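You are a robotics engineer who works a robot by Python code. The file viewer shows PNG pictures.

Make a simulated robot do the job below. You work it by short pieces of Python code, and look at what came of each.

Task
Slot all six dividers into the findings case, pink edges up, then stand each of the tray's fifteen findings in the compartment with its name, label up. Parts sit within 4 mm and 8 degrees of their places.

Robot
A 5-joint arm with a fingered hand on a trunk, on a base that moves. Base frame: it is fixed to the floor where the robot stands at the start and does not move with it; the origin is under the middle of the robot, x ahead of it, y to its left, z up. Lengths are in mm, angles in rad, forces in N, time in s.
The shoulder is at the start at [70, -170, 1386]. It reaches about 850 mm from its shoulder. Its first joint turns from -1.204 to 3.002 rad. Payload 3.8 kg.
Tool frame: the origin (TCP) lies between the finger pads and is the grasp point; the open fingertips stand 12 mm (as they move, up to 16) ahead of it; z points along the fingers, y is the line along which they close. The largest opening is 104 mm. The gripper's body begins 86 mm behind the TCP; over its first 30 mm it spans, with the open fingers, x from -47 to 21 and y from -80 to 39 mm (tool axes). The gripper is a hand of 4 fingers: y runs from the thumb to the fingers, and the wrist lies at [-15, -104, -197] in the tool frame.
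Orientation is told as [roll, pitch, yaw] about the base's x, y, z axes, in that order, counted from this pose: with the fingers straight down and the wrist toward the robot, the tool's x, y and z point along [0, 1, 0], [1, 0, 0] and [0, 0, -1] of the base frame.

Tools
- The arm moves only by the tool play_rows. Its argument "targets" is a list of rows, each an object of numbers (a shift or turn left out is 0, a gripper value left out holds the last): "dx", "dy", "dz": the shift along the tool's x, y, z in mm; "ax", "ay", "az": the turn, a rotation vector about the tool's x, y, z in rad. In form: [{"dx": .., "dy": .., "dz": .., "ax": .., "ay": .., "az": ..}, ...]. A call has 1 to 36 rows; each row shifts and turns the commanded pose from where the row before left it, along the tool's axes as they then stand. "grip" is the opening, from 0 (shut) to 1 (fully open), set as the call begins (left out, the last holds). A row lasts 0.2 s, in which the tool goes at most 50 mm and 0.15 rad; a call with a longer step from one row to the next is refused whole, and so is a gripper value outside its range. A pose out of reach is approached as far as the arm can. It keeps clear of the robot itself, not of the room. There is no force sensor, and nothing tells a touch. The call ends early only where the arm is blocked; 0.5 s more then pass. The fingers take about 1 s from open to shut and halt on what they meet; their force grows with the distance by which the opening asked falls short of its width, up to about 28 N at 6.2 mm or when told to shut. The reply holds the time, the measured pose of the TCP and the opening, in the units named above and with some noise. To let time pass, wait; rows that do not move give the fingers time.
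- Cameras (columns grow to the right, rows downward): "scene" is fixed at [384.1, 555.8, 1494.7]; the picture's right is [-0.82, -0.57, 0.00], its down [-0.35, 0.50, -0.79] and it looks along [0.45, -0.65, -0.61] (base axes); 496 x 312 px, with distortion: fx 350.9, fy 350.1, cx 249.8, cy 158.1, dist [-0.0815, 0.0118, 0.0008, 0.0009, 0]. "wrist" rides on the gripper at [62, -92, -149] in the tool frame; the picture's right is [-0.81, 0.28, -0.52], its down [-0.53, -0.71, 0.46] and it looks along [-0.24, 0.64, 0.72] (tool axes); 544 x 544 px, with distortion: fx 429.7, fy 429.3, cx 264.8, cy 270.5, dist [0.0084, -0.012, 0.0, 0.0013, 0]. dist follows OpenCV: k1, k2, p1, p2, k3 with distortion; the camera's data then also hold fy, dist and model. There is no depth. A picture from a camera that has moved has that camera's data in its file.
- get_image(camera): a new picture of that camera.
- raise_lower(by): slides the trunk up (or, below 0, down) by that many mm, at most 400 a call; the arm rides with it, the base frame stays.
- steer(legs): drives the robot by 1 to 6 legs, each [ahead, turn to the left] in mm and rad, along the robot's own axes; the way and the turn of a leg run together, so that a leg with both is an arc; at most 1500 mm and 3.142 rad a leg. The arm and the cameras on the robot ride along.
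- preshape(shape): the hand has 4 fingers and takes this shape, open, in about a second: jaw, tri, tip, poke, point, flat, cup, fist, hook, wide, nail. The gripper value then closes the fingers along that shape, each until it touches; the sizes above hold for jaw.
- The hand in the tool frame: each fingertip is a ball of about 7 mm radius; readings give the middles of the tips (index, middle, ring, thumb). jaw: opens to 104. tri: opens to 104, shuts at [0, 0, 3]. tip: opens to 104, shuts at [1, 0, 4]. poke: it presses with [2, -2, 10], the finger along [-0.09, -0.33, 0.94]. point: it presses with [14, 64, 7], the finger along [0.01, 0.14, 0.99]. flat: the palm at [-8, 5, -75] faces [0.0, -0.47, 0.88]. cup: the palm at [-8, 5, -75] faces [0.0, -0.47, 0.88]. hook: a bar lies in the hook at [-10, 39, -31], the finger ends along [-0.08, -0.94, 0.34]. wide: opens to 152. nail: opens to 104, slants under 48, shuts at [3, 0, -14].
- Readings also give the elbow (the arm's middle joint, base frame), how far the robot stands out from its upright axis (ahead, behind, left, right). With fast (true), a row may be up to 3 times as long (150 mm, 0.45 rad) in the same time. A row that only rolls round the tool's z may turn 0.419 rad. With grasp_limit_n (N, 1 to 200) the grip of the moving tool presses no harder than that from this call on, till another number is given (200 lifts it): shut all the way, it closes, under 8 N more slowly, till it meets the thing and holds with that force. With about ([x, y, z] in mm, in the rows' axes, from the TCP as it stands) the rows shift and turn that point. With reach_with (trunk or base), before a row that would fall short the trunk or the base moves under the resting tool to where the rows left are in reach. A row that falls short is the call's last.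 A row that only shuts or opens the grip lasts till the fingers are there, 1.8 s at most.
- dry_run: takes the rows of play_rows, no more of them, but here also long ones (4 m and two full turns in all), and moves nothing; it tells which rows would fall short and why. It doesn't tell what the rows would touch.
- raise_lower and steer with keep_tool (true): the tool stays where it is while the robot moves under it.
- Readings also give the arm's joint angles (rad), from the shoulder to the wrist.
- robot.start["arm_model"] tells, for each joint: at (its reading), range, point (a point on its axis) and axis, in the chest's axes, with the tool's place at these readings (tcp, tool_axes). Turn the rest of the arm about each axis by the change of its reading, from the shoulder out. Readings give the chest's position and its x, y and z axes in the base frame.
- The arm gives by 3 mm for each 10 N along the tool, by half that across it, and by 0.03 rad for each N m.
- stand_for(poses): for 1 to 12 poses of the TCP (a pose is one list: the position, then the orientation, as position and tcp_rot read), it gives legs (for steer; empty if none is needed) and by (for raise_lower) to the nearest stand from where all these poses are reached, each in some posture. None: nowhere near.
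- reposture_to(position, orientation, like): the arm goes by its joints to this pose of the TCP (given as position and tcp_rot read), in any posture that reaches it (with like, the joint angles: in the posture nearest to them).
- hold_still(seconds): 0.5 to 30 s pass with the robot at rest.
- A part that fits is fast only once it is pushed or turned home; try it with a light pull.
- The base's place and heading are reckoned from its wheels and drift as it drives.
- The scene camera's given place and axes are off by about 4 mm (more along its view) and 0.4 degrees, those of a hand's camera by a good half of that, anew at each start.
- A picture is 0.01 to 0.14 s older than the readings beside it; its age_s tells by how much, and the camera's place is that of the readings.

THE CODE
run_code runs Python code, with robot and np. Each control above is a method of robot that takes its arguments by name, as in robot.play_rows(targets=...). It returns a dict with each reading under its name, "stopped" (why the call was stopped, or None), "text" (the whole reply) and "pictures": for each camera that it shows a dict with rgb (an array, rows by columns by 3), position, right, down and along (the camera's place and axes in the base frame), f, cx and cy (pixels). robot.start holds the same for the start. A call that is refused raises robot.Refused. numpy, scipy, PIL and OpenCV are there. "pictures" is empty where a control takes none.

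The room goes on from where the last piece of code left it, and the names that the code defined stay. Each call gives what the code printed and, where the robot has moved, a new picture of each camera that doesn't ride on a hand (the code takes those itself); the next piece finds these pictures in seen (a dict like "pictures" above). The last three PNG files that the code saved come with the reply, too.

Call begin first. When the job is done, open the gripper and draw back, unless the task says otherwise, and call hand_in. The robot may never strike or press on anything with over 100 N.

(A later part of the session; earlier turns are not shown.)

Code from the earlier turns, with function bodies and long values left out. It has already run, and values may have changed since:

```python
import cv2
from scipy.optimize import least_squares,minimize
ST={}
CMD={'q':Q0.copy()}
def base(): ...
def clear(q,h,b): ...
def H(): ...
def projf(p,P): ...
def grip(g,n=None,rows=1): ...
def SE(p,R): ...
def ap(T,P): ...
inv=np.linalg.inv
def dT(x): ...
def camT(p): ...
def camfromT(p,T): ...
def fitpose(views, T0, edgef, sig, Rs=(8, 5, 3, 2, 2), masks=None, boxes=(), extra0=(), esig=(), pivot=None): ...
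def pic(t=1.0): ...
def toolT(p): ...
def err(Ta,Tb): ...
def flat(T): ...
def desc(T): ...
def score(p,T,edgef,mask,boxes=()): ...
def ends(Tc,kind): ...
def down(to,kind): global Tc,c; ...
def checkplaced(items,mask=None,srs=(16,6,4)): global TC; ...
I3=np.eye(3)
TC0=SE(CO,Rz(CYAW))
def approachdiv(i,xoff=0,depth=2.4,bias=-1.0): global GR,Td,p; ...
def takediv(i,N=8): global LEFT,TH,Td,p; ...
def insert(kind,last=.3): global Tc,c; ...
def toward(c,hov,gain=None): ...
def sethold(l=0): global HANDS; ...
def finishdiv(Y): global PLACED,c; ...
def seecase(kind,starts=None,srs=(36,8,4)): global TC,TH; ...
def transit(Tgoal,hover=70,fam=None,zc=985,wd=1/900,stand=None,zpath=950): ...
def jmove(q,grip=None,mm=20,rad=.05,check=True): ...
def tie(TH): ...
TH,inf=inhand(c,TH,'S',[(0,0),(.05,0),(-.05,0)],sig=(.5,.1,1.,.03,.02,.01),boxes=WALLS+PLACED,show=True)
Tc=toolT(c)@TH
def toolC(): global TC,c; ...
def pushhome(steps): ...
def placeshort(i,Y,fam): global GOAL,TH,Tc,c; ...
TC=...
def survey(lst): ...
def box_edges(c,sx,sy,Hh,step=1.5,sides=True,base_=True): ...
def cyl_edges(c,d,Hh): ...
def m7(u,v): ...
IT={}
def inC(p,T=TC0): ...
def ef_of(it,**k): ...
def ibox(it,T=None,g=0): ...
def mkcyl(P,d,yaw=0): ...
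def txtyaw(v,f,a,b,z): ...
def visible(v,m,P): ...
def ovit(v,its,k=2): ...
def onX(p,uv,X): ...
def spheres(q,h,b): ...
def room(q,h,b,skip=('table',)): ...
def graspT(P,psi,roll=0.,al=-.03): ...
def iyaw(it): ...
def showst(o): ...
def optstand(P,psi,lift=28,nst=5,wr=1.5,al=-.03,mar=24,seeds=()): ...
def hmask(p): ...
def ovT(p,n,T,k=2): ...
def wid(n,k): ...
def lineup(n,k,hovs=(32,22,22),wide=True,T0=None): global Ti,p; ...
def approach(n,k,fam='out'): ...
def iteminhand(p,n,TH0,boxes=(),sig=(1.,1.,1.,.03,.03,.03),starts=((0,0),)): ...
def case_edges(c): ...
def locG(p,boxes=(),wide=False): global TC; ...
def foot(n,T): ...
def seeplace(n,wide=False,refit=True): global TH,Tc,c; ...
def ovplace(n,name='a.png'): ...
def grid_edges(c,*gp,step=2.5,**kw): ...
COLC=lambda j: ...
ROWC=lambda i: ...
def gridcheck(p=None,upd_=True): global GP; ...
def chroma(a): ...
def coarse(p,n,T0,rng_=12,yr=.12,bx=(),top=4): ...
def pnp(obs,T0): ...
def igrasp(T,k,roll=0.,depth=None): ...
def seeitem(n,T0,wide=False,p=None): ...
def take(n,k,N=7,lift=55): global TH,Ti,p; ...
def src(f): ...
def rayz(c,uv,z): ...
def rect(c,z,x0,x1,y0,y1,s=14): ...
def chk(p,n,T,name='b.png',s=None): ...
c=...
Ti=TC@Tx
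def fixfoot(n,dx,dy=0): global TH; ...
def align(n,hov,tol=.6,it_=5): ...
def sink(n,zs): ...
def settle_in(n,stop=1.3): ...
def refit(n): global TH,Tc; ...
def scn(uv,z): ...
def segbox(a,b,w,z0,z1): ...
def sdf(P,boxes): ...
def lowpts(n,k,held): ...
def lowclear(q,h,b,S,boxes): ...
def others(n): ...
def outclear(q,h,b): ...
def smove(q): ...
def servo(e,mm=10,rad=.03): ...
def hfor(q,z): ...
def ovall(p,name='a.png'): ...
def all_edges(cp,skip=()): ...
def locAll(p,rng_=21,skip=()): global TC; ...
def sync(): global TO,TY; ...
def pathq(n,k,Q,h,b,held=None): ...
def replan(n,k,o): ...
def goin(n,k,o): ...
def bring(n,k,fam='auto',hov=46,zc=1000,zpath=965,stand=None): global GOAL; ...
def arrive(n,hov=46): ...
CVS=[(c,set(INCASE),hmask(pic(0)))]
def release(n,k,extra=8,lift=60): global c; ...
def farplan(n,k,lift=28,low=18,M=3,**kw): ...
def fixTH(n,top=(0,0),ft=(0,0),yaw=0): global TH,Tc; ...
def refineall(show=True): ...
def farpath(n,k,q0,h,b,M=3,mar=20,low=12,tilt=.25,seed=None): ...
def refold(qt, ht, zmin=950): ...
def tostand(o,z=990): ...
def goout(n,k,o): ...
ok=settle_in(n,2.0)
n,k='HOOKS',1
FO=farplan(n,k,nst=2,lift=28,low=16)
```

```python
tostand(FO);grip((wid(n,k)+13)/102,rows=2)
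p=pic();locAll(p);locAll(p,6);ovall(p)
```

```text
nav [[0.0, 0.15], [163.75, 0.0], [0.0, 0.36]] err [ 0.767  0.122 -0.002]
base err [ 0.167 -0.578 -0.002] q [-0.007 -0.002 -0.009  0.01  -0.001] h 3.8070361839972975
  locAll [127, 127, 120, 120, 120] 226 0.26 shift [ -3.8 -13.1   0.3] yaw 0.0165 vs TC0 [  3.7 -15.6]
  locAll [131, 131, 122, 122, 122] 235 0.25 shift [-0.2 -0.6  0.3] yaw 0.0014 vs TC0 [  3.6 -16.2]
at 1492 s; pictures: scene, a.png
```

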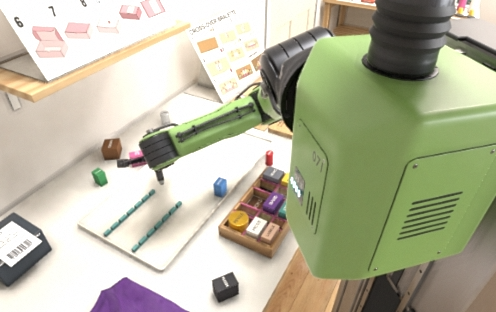

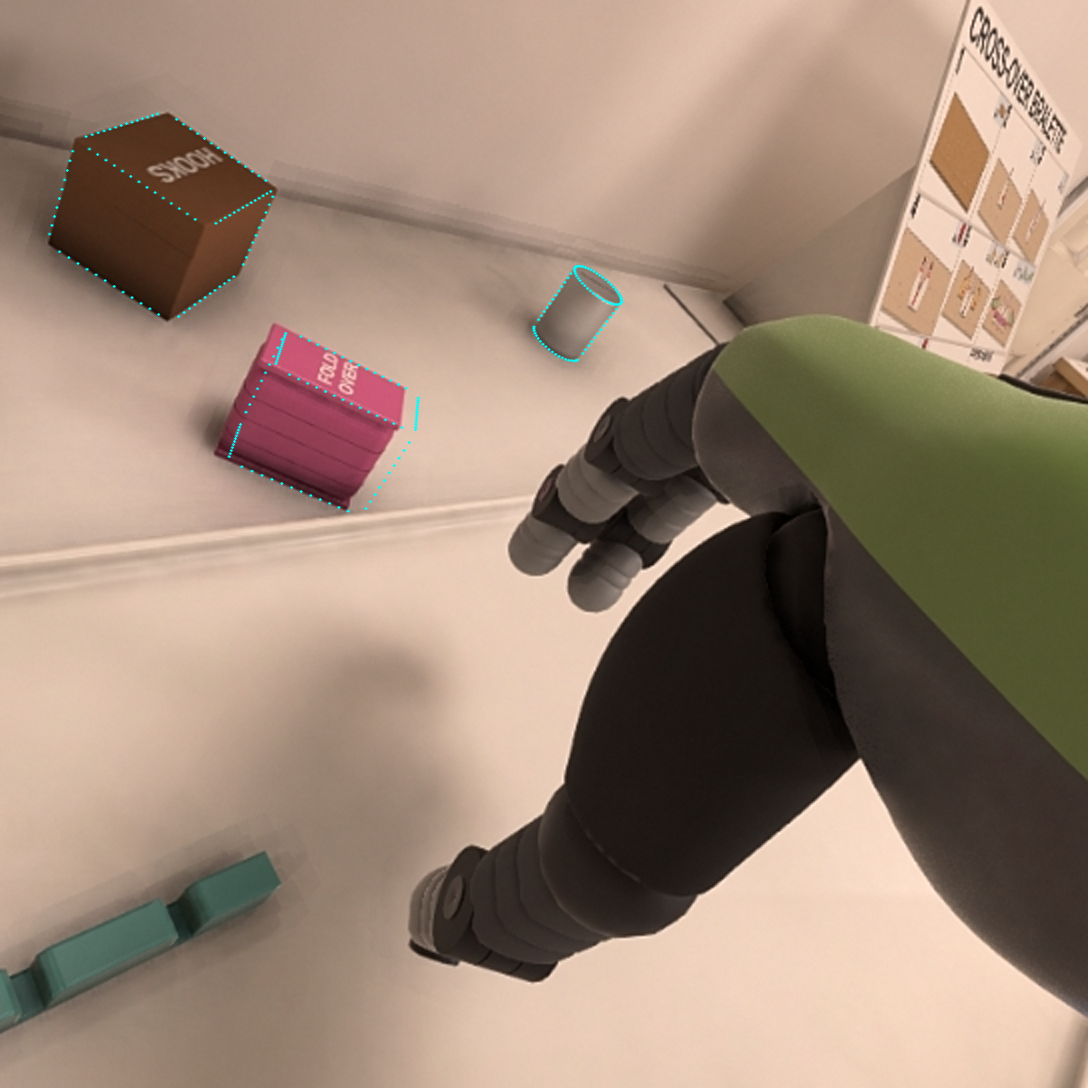

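```python
pF,TF=seeitem('FOLD',TC@IT['FOLD']['T'],True,p=p);print(desc(IT['FOLD']['T']),desc(inv(TC)@TF))
IT['FOLD']['T']=SE([*(inv(TC)@TF)[:2,3],IT['FOLD']['T'][2,3]],flat(inv(TC)@TF)[:3,:3])
locAll(p,6);ovall(p,'c.png')
goin(n,k,FO);chk(p,n,Ti,'b.png')
```

```text
see FOLD 1.48 88 0.23 58 shift [ 3.3  4.  -0. ] yaw -0.031
[434.262  11.507  33.5    -0.     -0.      0.9  ] [437.846  15.2    33.238  -0.      0.      0.869]
  locAll [155, 155, 155, 155, 155] 267 0.26 shift [-0.1  0.2  0. ] yaw -0.0002 vs TC0 [  3.4 -16. ]
replan e 0.02 [   0.61    0.8     0.7    -1.21    1.22 1278.67] mg 0.66 cl 20 bc 92
path [ 8. 20.]
path cost 1.1 shelf 20 low 11 tilt 0.25 out 55 tcp [[544.0, 18.0, 60.0], [474.0, 11.0, 90.0], [402.0, 39.0, 88.0], [311.0, 57.0, 57.0]]
[[ 0.61  0.8   0.7  -1.21  1.22]
 [ 0.17  0.89  1.34 -1.56  1.45]
 [ 0.02  0.86  1.64 -1.85  1.84]
 [-0.27  0.83  1.96 -1.89  2.09]]
  see HOOKS 0.84 62 0.23 34 shift [ 0.8 -0.9  1.2] yaw -0.021
  see HOOKS 0.8 60 0.14 34 shift [-1.1  0.7  0.5] yaw -0.0
  left [ -0.141  -0.229 -20.907  -0.002  -0.004  -0.003]
at 1508 s; pictures: scene, c.png, a.png, b.png
```

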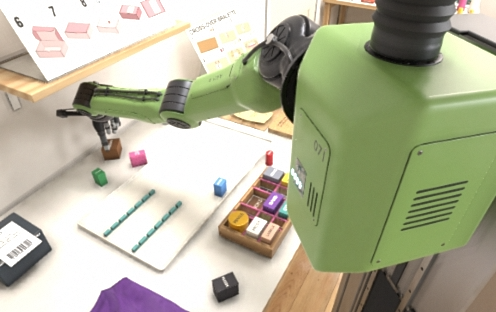

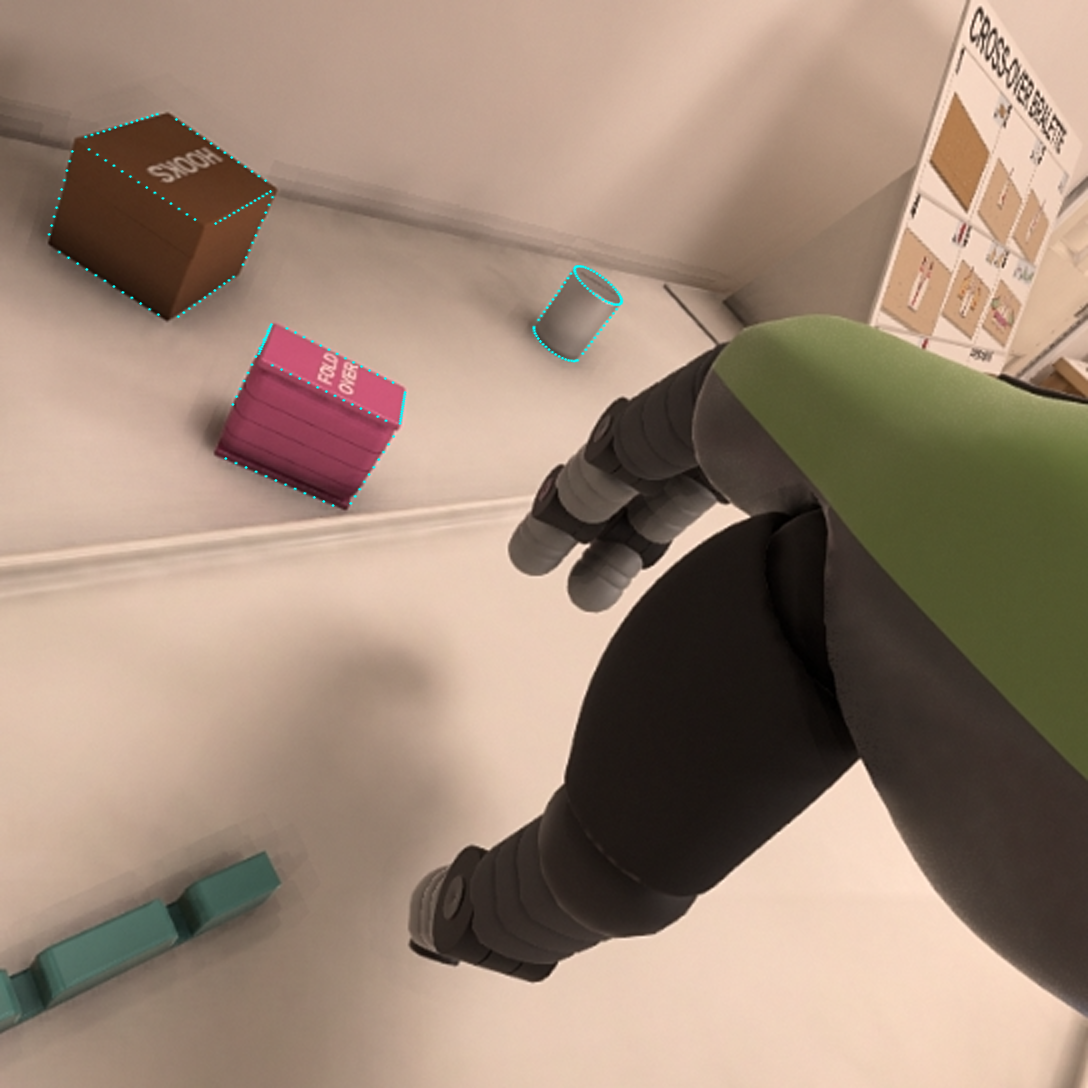

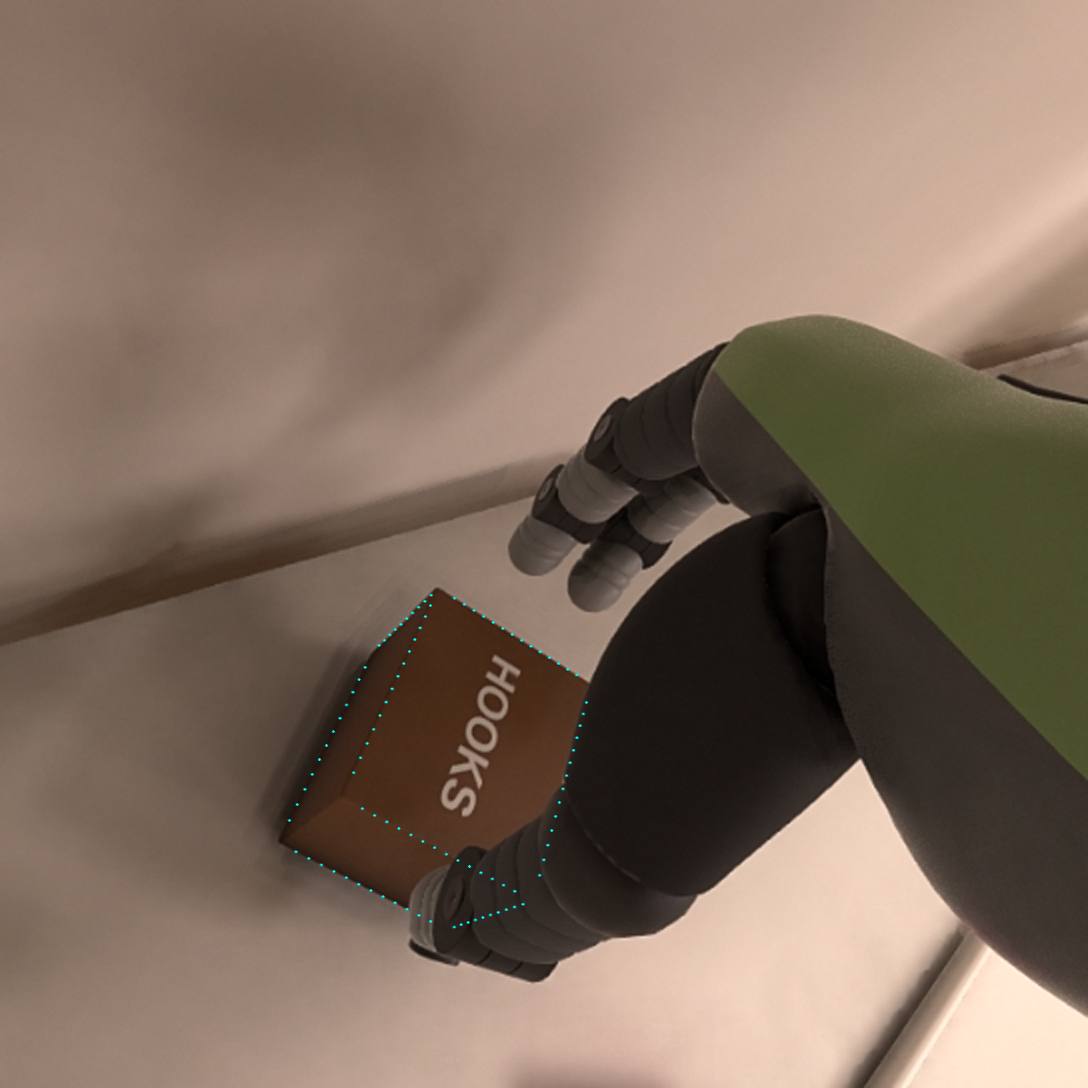

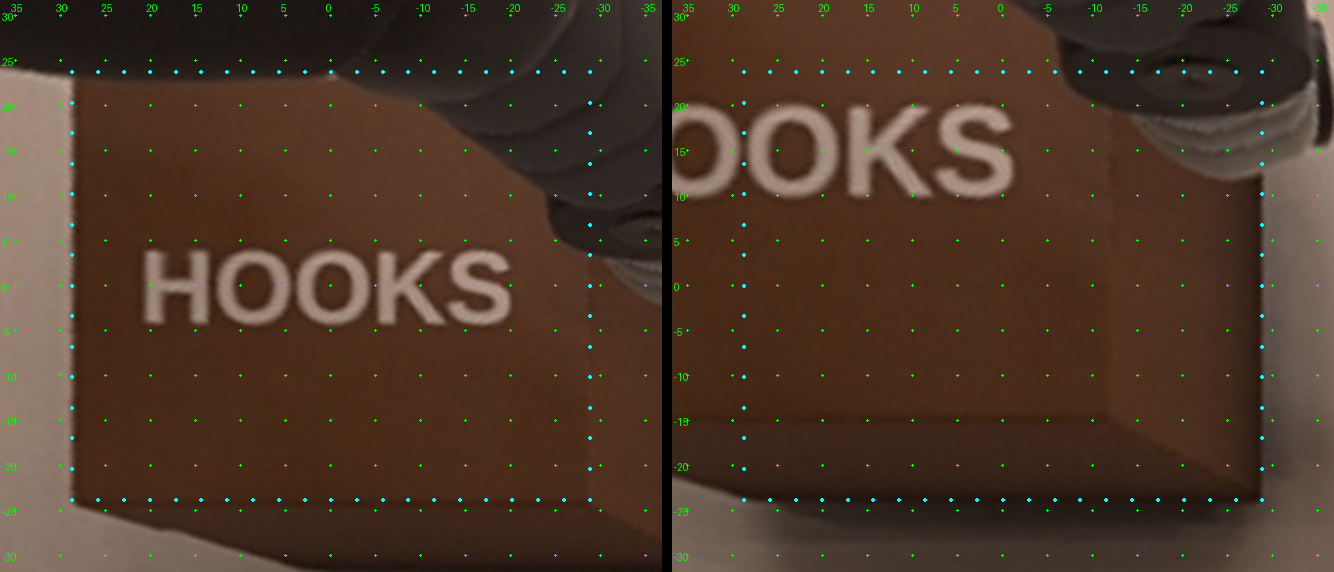

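```python
ok=take(n,k,N=8,lift=28);print(ok)
chk(p,n,toolT(p)@TH,'a.png')
Q=FO['Q'].copy();Q[0]=CMD['q'];print(pathq(n,k,Q,H(),base(),True))
```

```text
see HOOKS 0.69 44 0.27 20 shift [1.5 0.1 0.2] yaw -0.012
  tips [[-9.7, 42.7, -4.4], [8.1, 43.2, -4.8], [0.9, -44.4, -6.2]]
  held 52.9 43 0.1 30 tilt [-0.035  0.014] tips [[-9.5, 33.6, -3.5], [9.0, 34.0, -3.8], [1.1, -35.7, -6.4]]
True
(20.607619540470296, np.float64(5.519226859258879))
at 1514 s; pictures: scene, b.png, a.png
```

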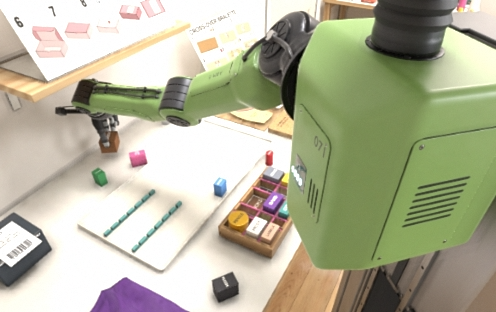

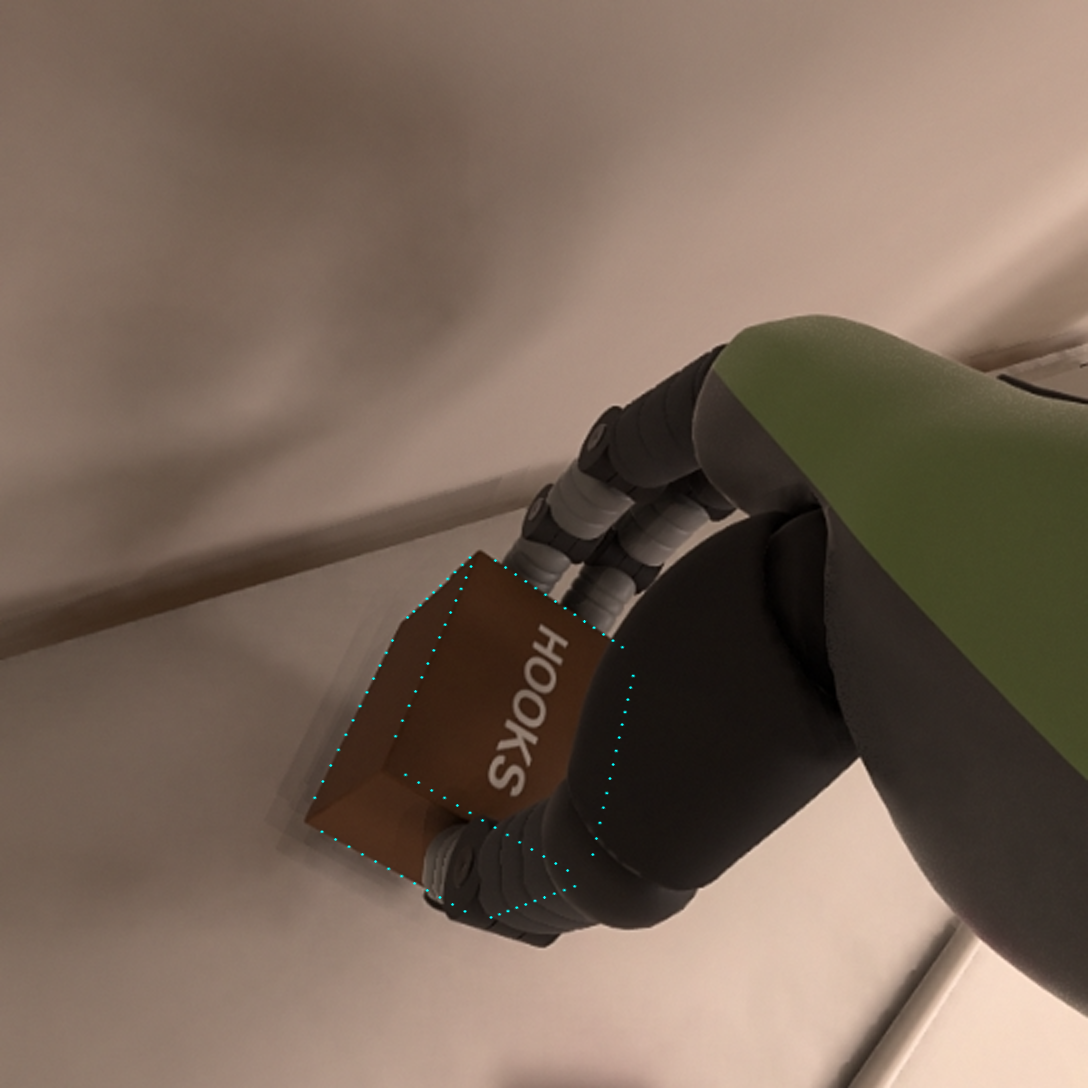

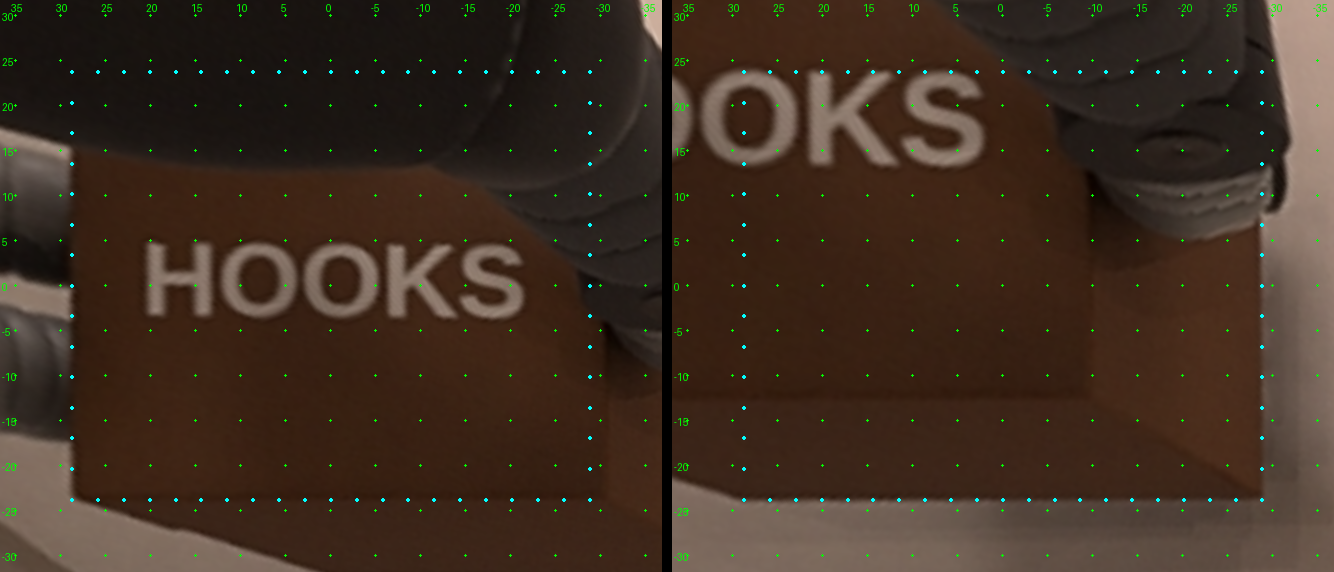

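```python
def bright(p,g=3.):
    q=dict(p);q['rgb']=(255*(1-np.exp(-g*cv2.GaussianBlur(p['rgb'].astype(np.float32),(0,0),.5)/255))/(1-np.exp(-g))).astype(np.uint8);return q
def refit2(p,n,T0,g=4.):
    pb=bright(p,g);m=hmask(p);ef=ef_of(IT[n]);res=[];d=p['position']-T0[:3,3];d/=np.linalg.norm(d)
    for s_ in(-2,0,2,4):
        for a,b_ in((0,0),(.04,0),(-.04,0),(0,.04),(0,-.04)):
            T,inf=fitpose([pb],SE(d*s_,I3)@T0@dT([0,0,0,a,b_,0]),ef,[1.5,1.5,1.5,.03,.03,1e-4 if IT[n]['cyl'] else .03],masks=[m],Rs=(4,3,2,2));res.append((score(pb,T,ef,m),inf['n'],inf['med'],T))
    res.sort(key=lambda t:-t[0])
    for r_ in res[:4]:print(round(r_[0],1),r_[1],round(r_[2],2),err(r_[3],T0))
    return res[0][3]
T=refit2(p,n,toolT(p)@TH);print(ap(inv(T),ap(toolT(p),ST['fingertips'])).round(1),desc(T))
chk(bright(p),n,T,'a.png')
Q=farpath(n,k,CMD['q'],H(),base(),low=18,M=4);print(pathq(n,k,Q,H(),base(),True))
```

```text
37.5 47 0.07 [ 0.197 -0.815 -1.641  0.002  0.001  0.001]
37.4 47 0.07 [ 0.205 -0.863 -1.726  0.003  0.001  0.001]
37.2 47 0.09 [ 0.202 -0.795 -1.588  0.002  0.002  0.001]
36.8 50 0.07 [-0.412 -0.438 -2.411 -0.024 -0.023  0.009]
[[ -9.9  32.8  -1.8]
 [  8.6  33.2  -2.1]
 [ 23.6 -10.6  66.3]
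 [  0.7 -36.5  -4.8]] [1246.688   43.255  887.927   -0.038    0.015   -2.439]
path cost 0.7 shelf 20 low 17 tilt 0.18 out 55 tcp [[546.0, 19.0, 60.0], [510.0, 70.0, 62.0], [465.0, 67.0, 86.0], [422.0, 100.0, 100.0], [294.0, 149.0, 74.0]]
[[ 0.62  0.8   0.7  -1.23  1.24]
 [ 0.39  0.77  1.11 -1.42  1.32]
 [ 0.19  0.83  1.45 -1.6   1.38]
 [ 0.11  0.81  1.68 -1.75  1.42]
 [-0.17  0.72  2.12 -1.89  1.69]]
(20.01465242172881, np.float64(17.12753938065424))
at 1514 s; pictures: a.png
```

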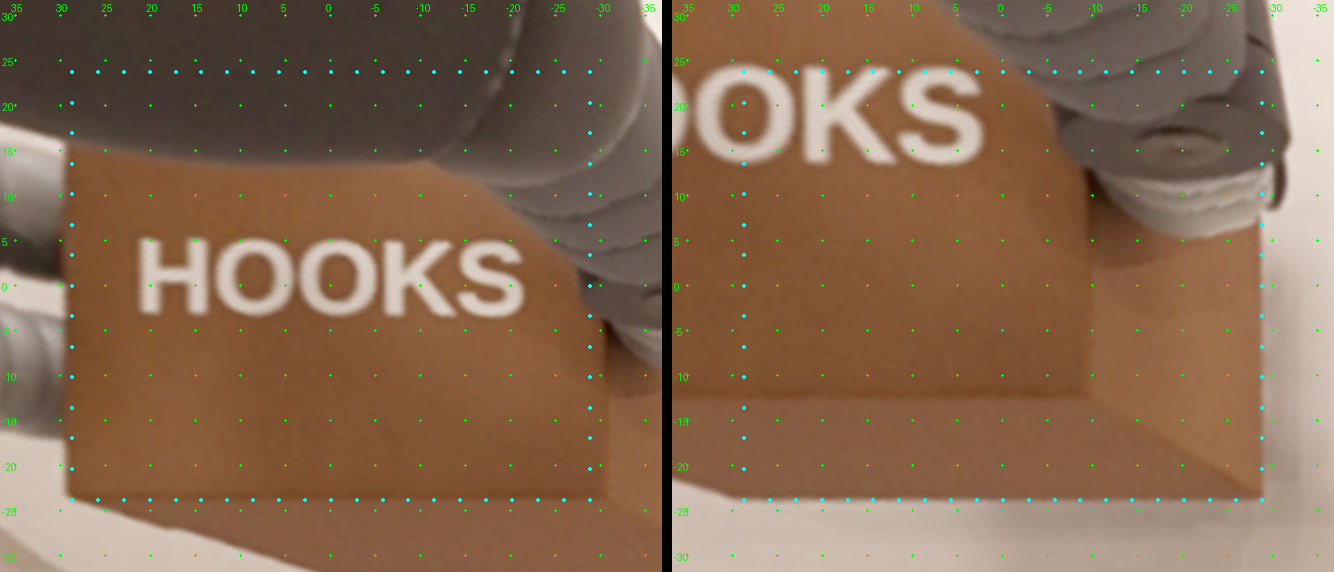

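```python
def pnpfix(p,T,obs,zs=2.):
    M_=np.array([o[0] for o in obs],float);U=projf(p,ap(T,np.array([o[1] for o in obs],float)))
    o=least_squares(lambda x:np.r_[(projf(p,ap(T@dT(x),M_))-U).ravel()/.5,x[2]/zs*.3,x[3:]/.1],np.zeros(6));print('pnp',o.x.round(3),np.abs(o.fun[:-4]*.5).max().round(2))
    return T@dT(o.x)
a_,b_=23.75,28.75
T2=pnpfix(p,T,[((-a_,-b_,0),(-23.6,-30.6,0)),((-a_,b_,0),(-23.5,29.3,0)),((-a_,-b_,-40.5),(-23.8,-28.9,-40.5)),((0,20.7,0),(1.,21.3,0)),((0,-20.1,0),(.8,-21.6,0)),((-a_,b_,-40.5),(-23.7,29.8,-40.5))])
TH=inv(toolT(p))@T2;print(ap(inv(TH),ST['fingertips']).round(1),desc(T2))
chk(bright(p),n,T2,'a.png')
FO['Q']=Q;goout(n,k,FO)
```

```text
pnp [-0.332 -2.34   2.318  0.036  0.003  0.008] 0.78
[[ -9.2  35.1  -5.4]
 [  9.3  35.3  -5.6]
 [ 23.7  -6.1  64.3]
 [  0.8 -34.4  -5.9]] [1245.459   45.164  890.336   -0.001    0.018   -2.431]
out path [20. 17.]
at 1523 s; pictures: scene, a.png
```

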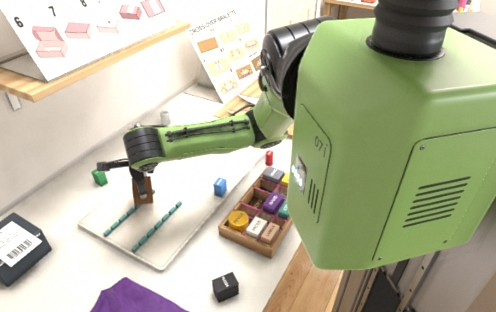

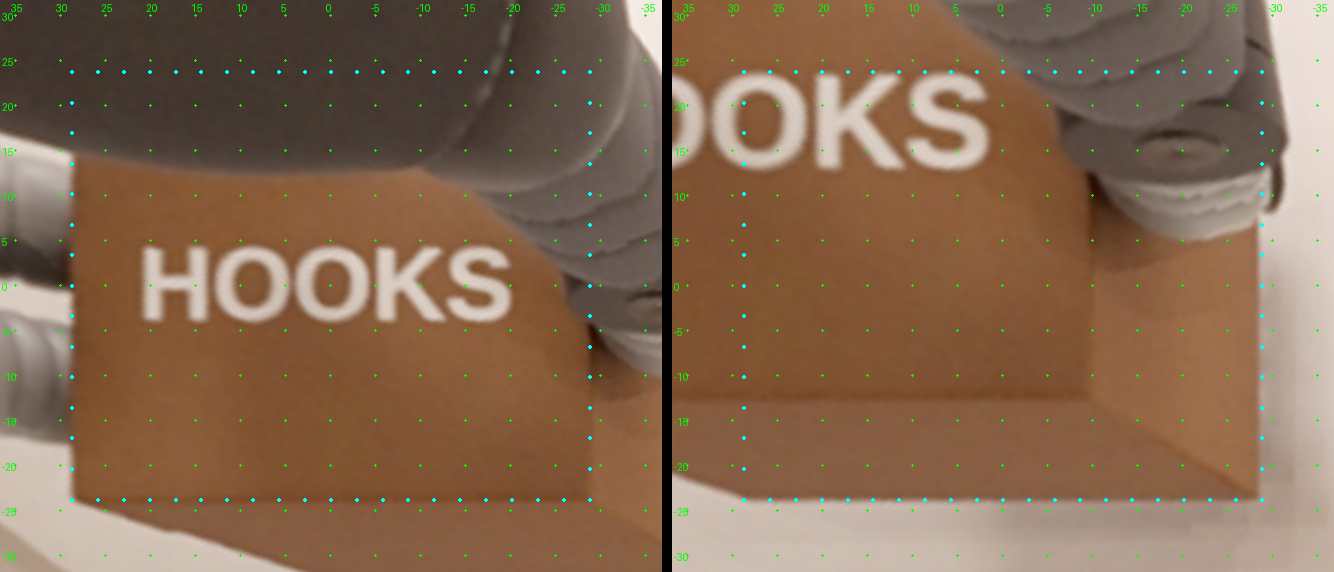

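```python
bring(n,k);chk(bright(c),n,Tc,'b.png')
```

```text
stand [394.169 176.047   0.098] [  -0.925    2.203    2.165    0.292    0.859 1212.445] (325, -225, 90) [  0.22  99.   230.38]
nav [[0.0, -0.21], [142.92, 0.0], [0.0, -0.51], [-80.0, 0.0]] err [-1.469 -1.647  0.009]
  locAll [451, 448, 400, 240, 148] 904 0.28 shift [ 2.3 11.9  0.2] yaw -0.0141 vs TC0 [ 5.7 -4.1]
  case 684 0.28 340 [ 0.1  0.3 -0. ]  err [ -7.505 -11.427  60.903  -0.007   0.005   0.014] foot [ 8.1 12.1]
  case 661 0.27 348 [0.7 0.7 0.2]  err [-0.183  0.937 45.468 -0.002 -0.003 -0.   ] foot [0.1 0.9]
  case 666 0.26 355 [-0.   0.   0.2]  err [ 0.133  0.914 45.998 -0.001 -0.002  0.   ] foot [0.2 0.9]
  case 665 0.25 353 [-0.2  0.5 -1.1]  err [ 0.006 -0.501 45.978  0.007  0.003 -0.   ] foot [0.1 0.2]
  aligned True opening 52.7
  refit would give [-0.027 -0.247 -0.157  0.008 -0.035  0.003] 26
at 1552 s; pictures: scene, a.png, b.png
```

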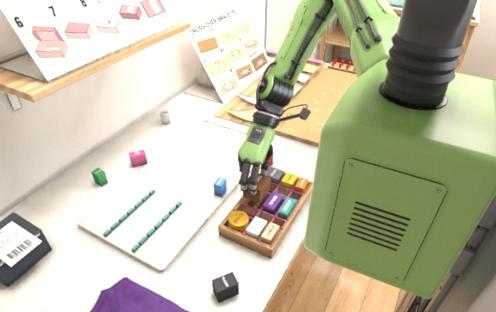

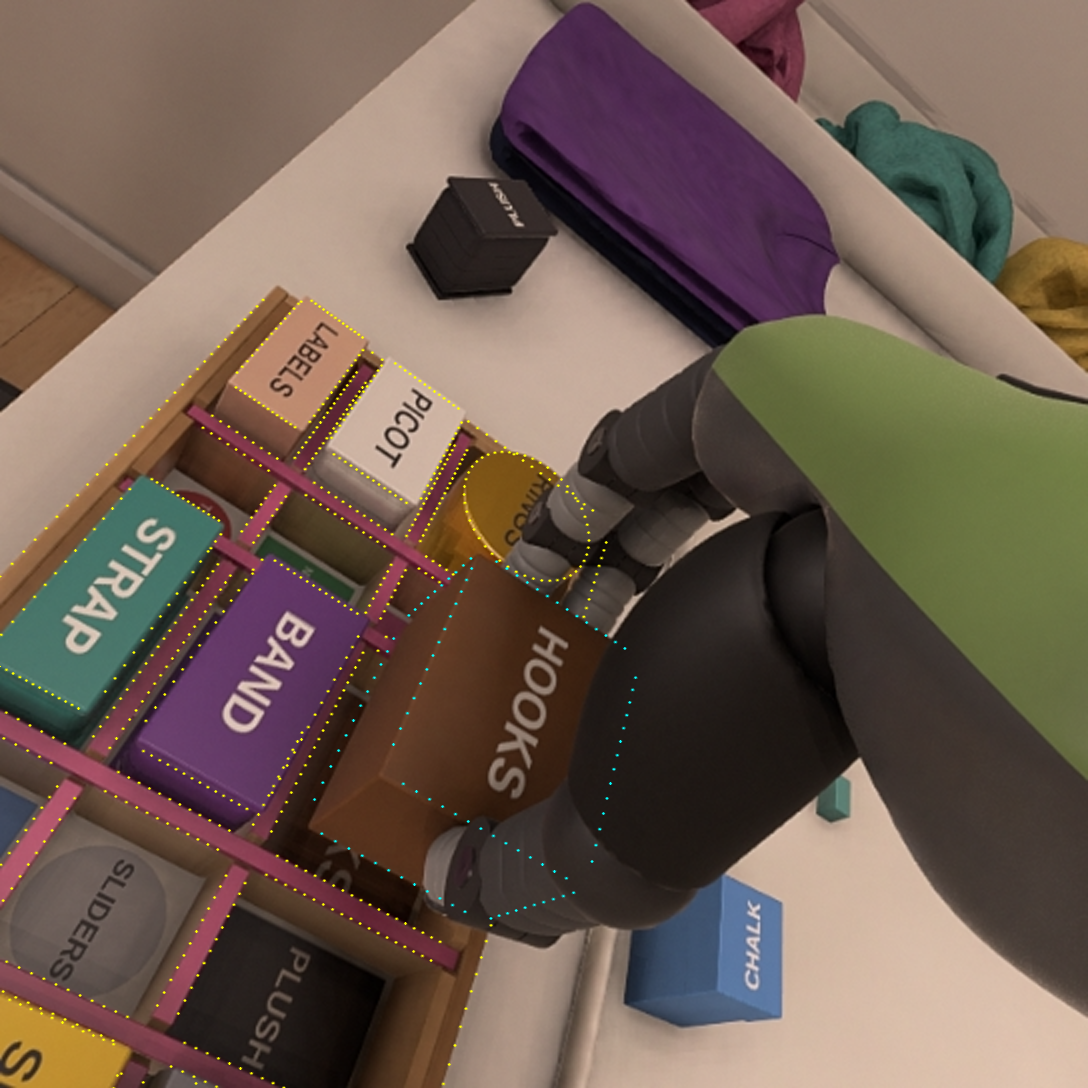

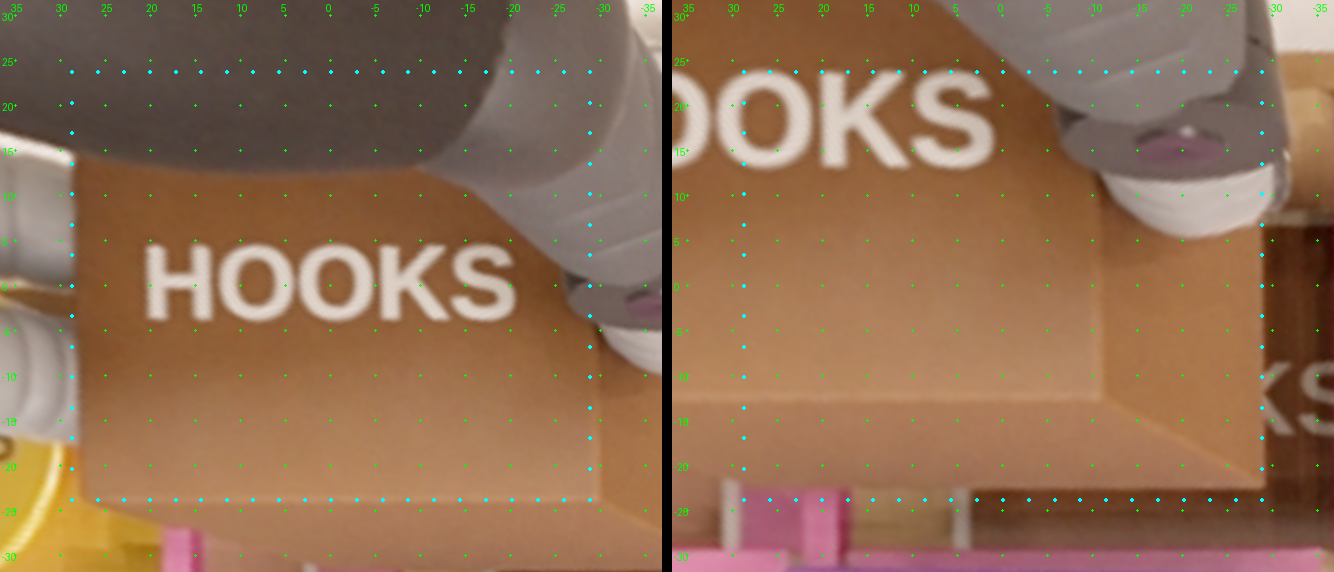

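```python
fixTH(n,(0,-.6),(1.4,-.4));align(n,44);chk(bright(c),n,Tc,'c.png')
ok=settle_in(n,2.0);print(ok)
if ok: release(n,k)
```

```text
case 665 0.26 354 [-0.1 -1.4 -0.3]  err [-0.091 -0.781 44.25  -0.004 -0.004  0.001] foot [0.1 0.9]
  case 669 0.26 348 [ 0.1 -0.2  1. ]  err [-0.007 -0.102 43.986 -0.001  0.009  0.001] foot [0.4 0.1]
  case 670 0.26 363 [-0.  -0.   0.9]  err [-0.008 -0.096 43.993 -0.001  0.009  0.001] foot [0.4 0.1]
  case 617 0.28 316 [ 1.1  1.3 -0.4]  err [-0.048  0.421 30.646  0.     0.008  0.   ] foot [0.4 0.4]
  case 635 0.27 332 [-0.8 -1.   0.5]  err [-0.252 -0.323 23.526  0.001  0.007  0.   ] foot [0.6 0.3]
  case 622 0.3 305 [ 1.2  1.3 -0.3]  err [-0.867 -0.349 18.809  0.001  0.006 -0.   ] foot [1.1 0.3]
  case 634 0.29 303 [-0.3 -0.   0.8]  err [ 0.18  -0.05  10.11   0.001  0.007  0.   ] foot [0.1 0. ]
  case 634 0.3 287 [-0.1  0.4 -0.3]  err [-0.455  0.106  1.946 -0.     0.007 -0.001] foot [0.8 0.1]
True
  placed HOOKS case 693 0.27 item 47 0.15 free [-0.341  0.86   0.844  0.01  -0.005  0.005] seated [-0.218  1.459  0.015  0.    -0.     0.005]
at 1571 s; pictures: scene, c.png, a.png, b.png
```

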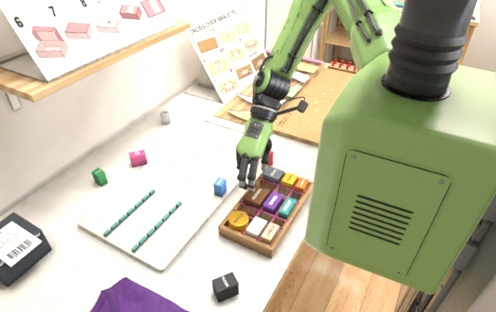

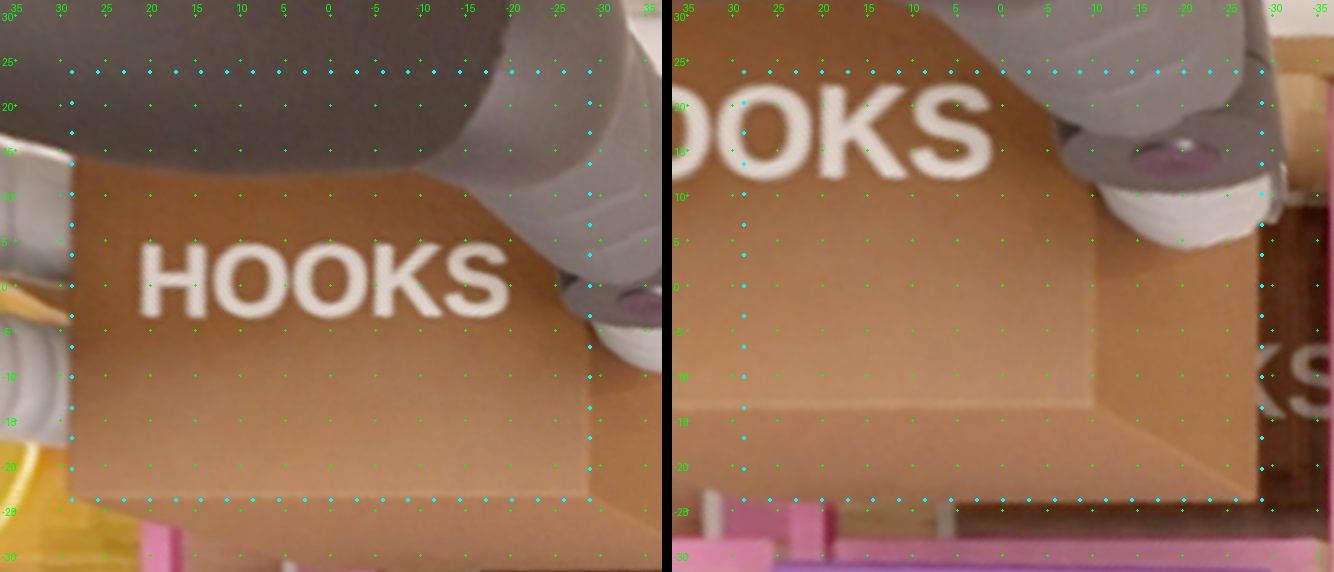

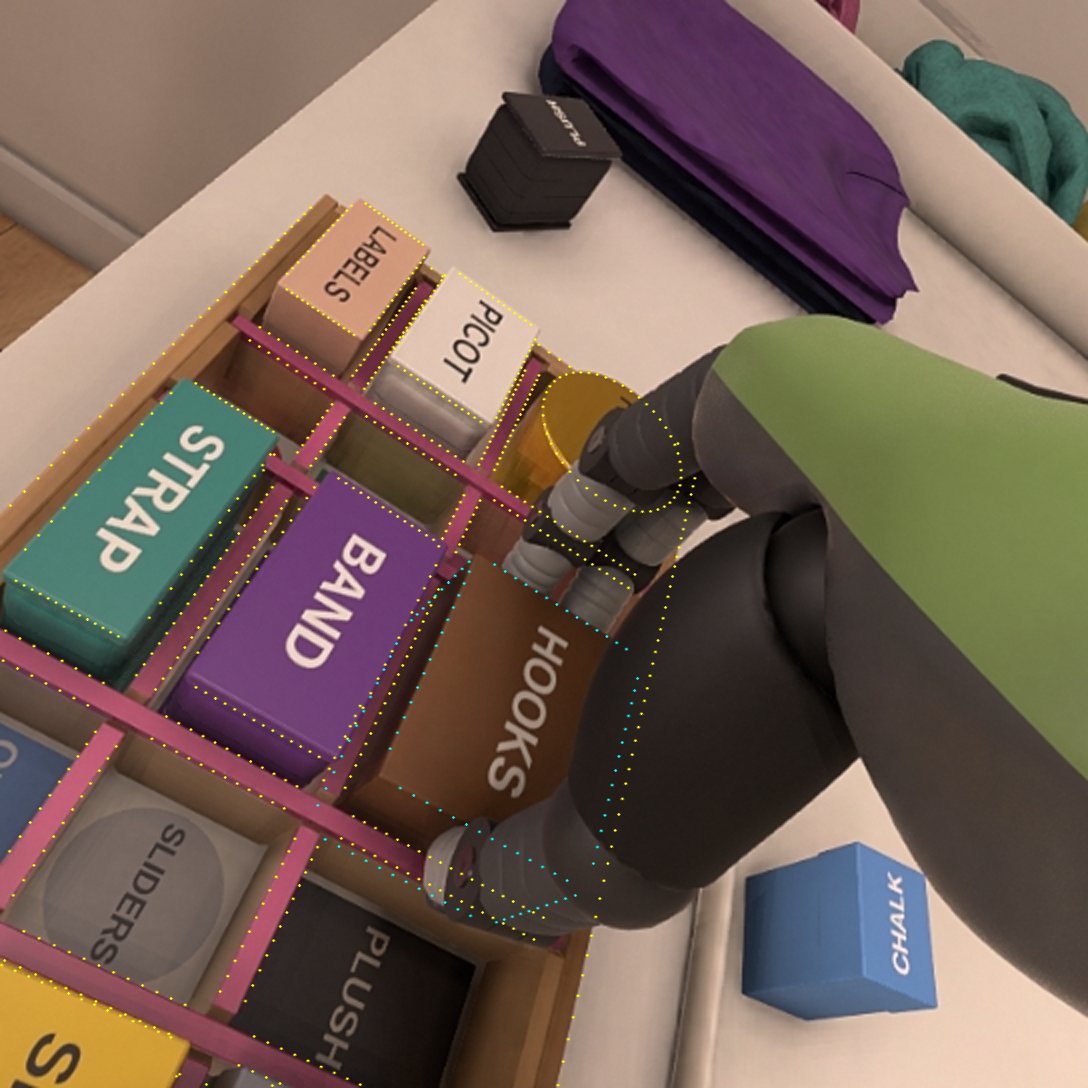

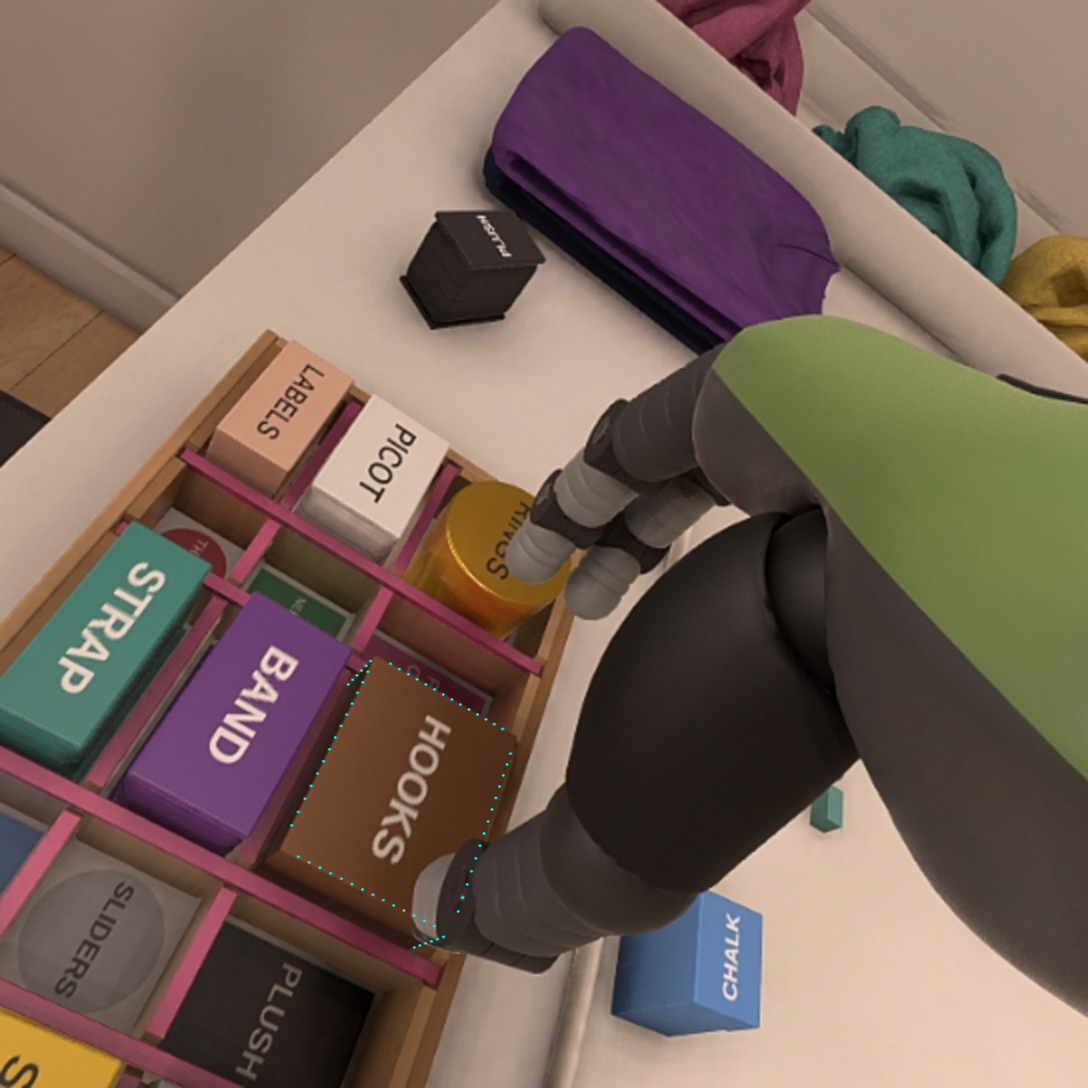

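```python
refineall()
n,k='FOLD',0
FO=farplan(n,k,nst=2,lift=30,low=18)
```

```text
CLASPS 4 43 0.22 [-0.31  1.35  0.45 -0.   -0.    0.02]
BOWS 4 57 0.19 [-0.46 -0.36  0.31 -0.    0.   -0.  ]
RINGS 4 103 0.35 [-0.84  0.21  0.48  0.   -0.    0.  ]
BAND 4 135 0.29 [ 1.22 -0.48  0.77  0.    0.   -0.02]
SNAPS 4 116 0.12 [-0.33  0.21  0.9  -0.   -0.    0.02]
LABELS 4 152 0.25 [-0.08 -1.09  0.61  0.   -0.    0.  ]
PICOT 3 122 0.21 [-1.1  -0.72  0.56 -0.   -0.   -0.  ]
STRAP 2 96 0.22 [-0.97  0.19  0.18 -0.   -0.    0.01]
HOOKS 1 42 0.14 [-0.26  1.41  0.12  0.   -0.    0.01]
cost 0.0 roll 0.00 bc 123 cl 27 mg 0.18 sv 53 h 1212 b [ 338.91 -233.96    1.71] q [-0.98  1.42  0.46  0.65  2.05]
path cost 0.1 shelf 25 low 18 tilt 0.12 out 55 tcp [[438.0, 15.0, 62.0], [389.0, 99.0, 67.0], [328.0, 176.0, 76.0], [245.0, 226.0, 75.0]]
[[-0.97  1.42  0.46  0.65  2.05]
 [-0.96  1.52  0.6   0.7   1.92]
 [-0.92  1.62  0.75  0.72  1.81]
 [-0.89  1.69  0.94  0.73  1.76]]
at 1571 s; pictures: none, as the robot has not moved
```

```python
tostand(FO);grip((wid(n,k)+13)/102,rows=2)
p=pic();locAll(p);locAll(p,6);ovall(p)
```

```text
nav [[0.0, 1.33], [-412.47, 0.0], [0.0, 0.27]] err [-8.907 -0.243 -0.015]
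rows refused, reposture
base err [-8.207  0.357 -0.016] q [ 0.003 -0.004  0.005 -0.008 -0.006] h -0.49274220952293035
  locAll [0, 0, 0, 0, 0] 0 9 shift [-21. -21.   0.] yaw 0.0 vs TC0 [-13.8 -24.5]
  locAll [0, 0, 0, 0, 0] 0 9 shift [-6. -6.  0.] yaw 0.0 vs TC0 [-19.8 -30.5]
at 1586 s; pictures: scene, a.png
```

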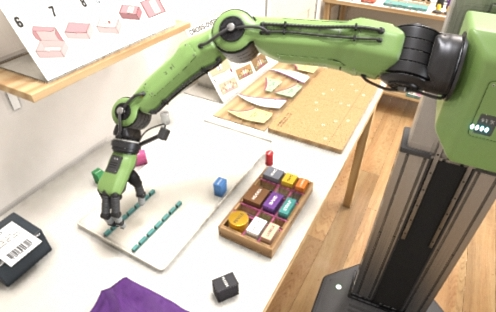

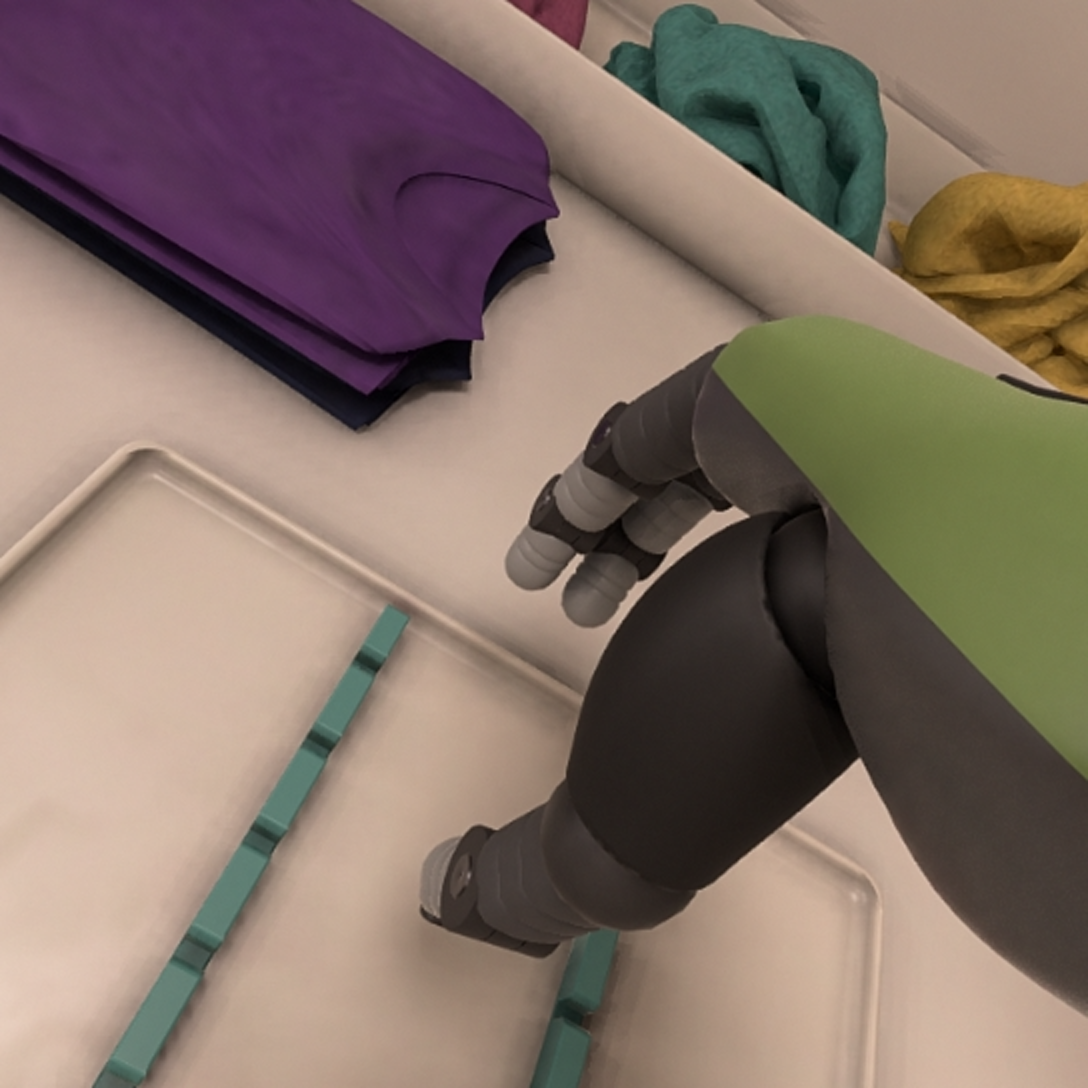

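```python
TC=SE([27,27,0],I3)@TC;sync();print((TC-TC0)[:2,3])
cc=camfromT(p,inv(TC)@camT(p));v0=CVS[0][0]
# tray corner (rim top), rack end (top far corners)
for nm,u1,u0,z in [('tray corner',(140,447),(133,183),4),('rack end',(399,611),(262,106),10)]:
    print(nm,rayz(cc,np.array(u1)/2-.25,z).round(1),rayz(v0,np.array(u0)/2-.25,z).round(1))
print('far corner',rayz(cc,np.array((868,883))/2-.25,4).round(1),rayz(v0,np.array((402,3))/2-.25,4).round(1))
_locAll=locAll
def locAll(p,rng_=21,skip=()):
    global TC
    T0=TC.copy();import io,contextlib
    f=io.StringIO()
    with contextlib.redirect_stdout(f):_locAll(p,rng_,skip)
    s_=f.getvalue();print(s_,end='')
    if int(s_.split('[')[1].split(',')[0])<35:TC=T0;sync();print('  too few landmarks, kept')
```

```text
[ 7.19  -3.507]
tray corner [-163.4  146.6    4. ] [123.8 275.    4. ]
rack end [81.9 26.7 10. ] [206.9 267.4  10. ]
far corner [-1209.    841.7     4. ] [385.4 271.2   4. ]
at 1586 s; pictures: none, as the robot has not moved
```

```python
def rayz(c,uv,z):
    d=c['along']+c['right']*(uv[0]-c['cx'])/c['f']+c['down']*(uv[1]-c['cy'])/c['f'];x0=c['position']+d*(z-c['position'][2])/d[2]
    o=least_squares(lambda x:projf(c,np.array([[x[0],x[1],z]]))[0]-np.array(uv),x0[:2]);return np.r_[o.x,z]
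for nm,u1,u0,z in [('tray corner',(140,447),(133,183),4),('rack end',(399,611),(262,106),10),('far corner',(868,883),(402,3),4)]:
    print(nm,rayz(cc,np.array(u1)/2-.25,z).round(1),rayz(v0,np.array(u0)/2-.25,z).round(1))
print(np.round([scn(u,5) for u in[(105,233),(154,192),(134,248),(181,203)]]))
```

```text
tray corner [122.5 270.9   4. ] [123.8 275.    4. ]
rack end [213.2 263.8  10. ] [206.9 267.4  10. ]
far corner [393.6 270.1   4. ] [385.4 271.2   4. ]
[[315. 279.   5.]
 [309. 107.   5.]
 [221. 276.   5.]
 [217. 103.   5.]]
at 1586 s; pictures: none, as the robot has not moved
```

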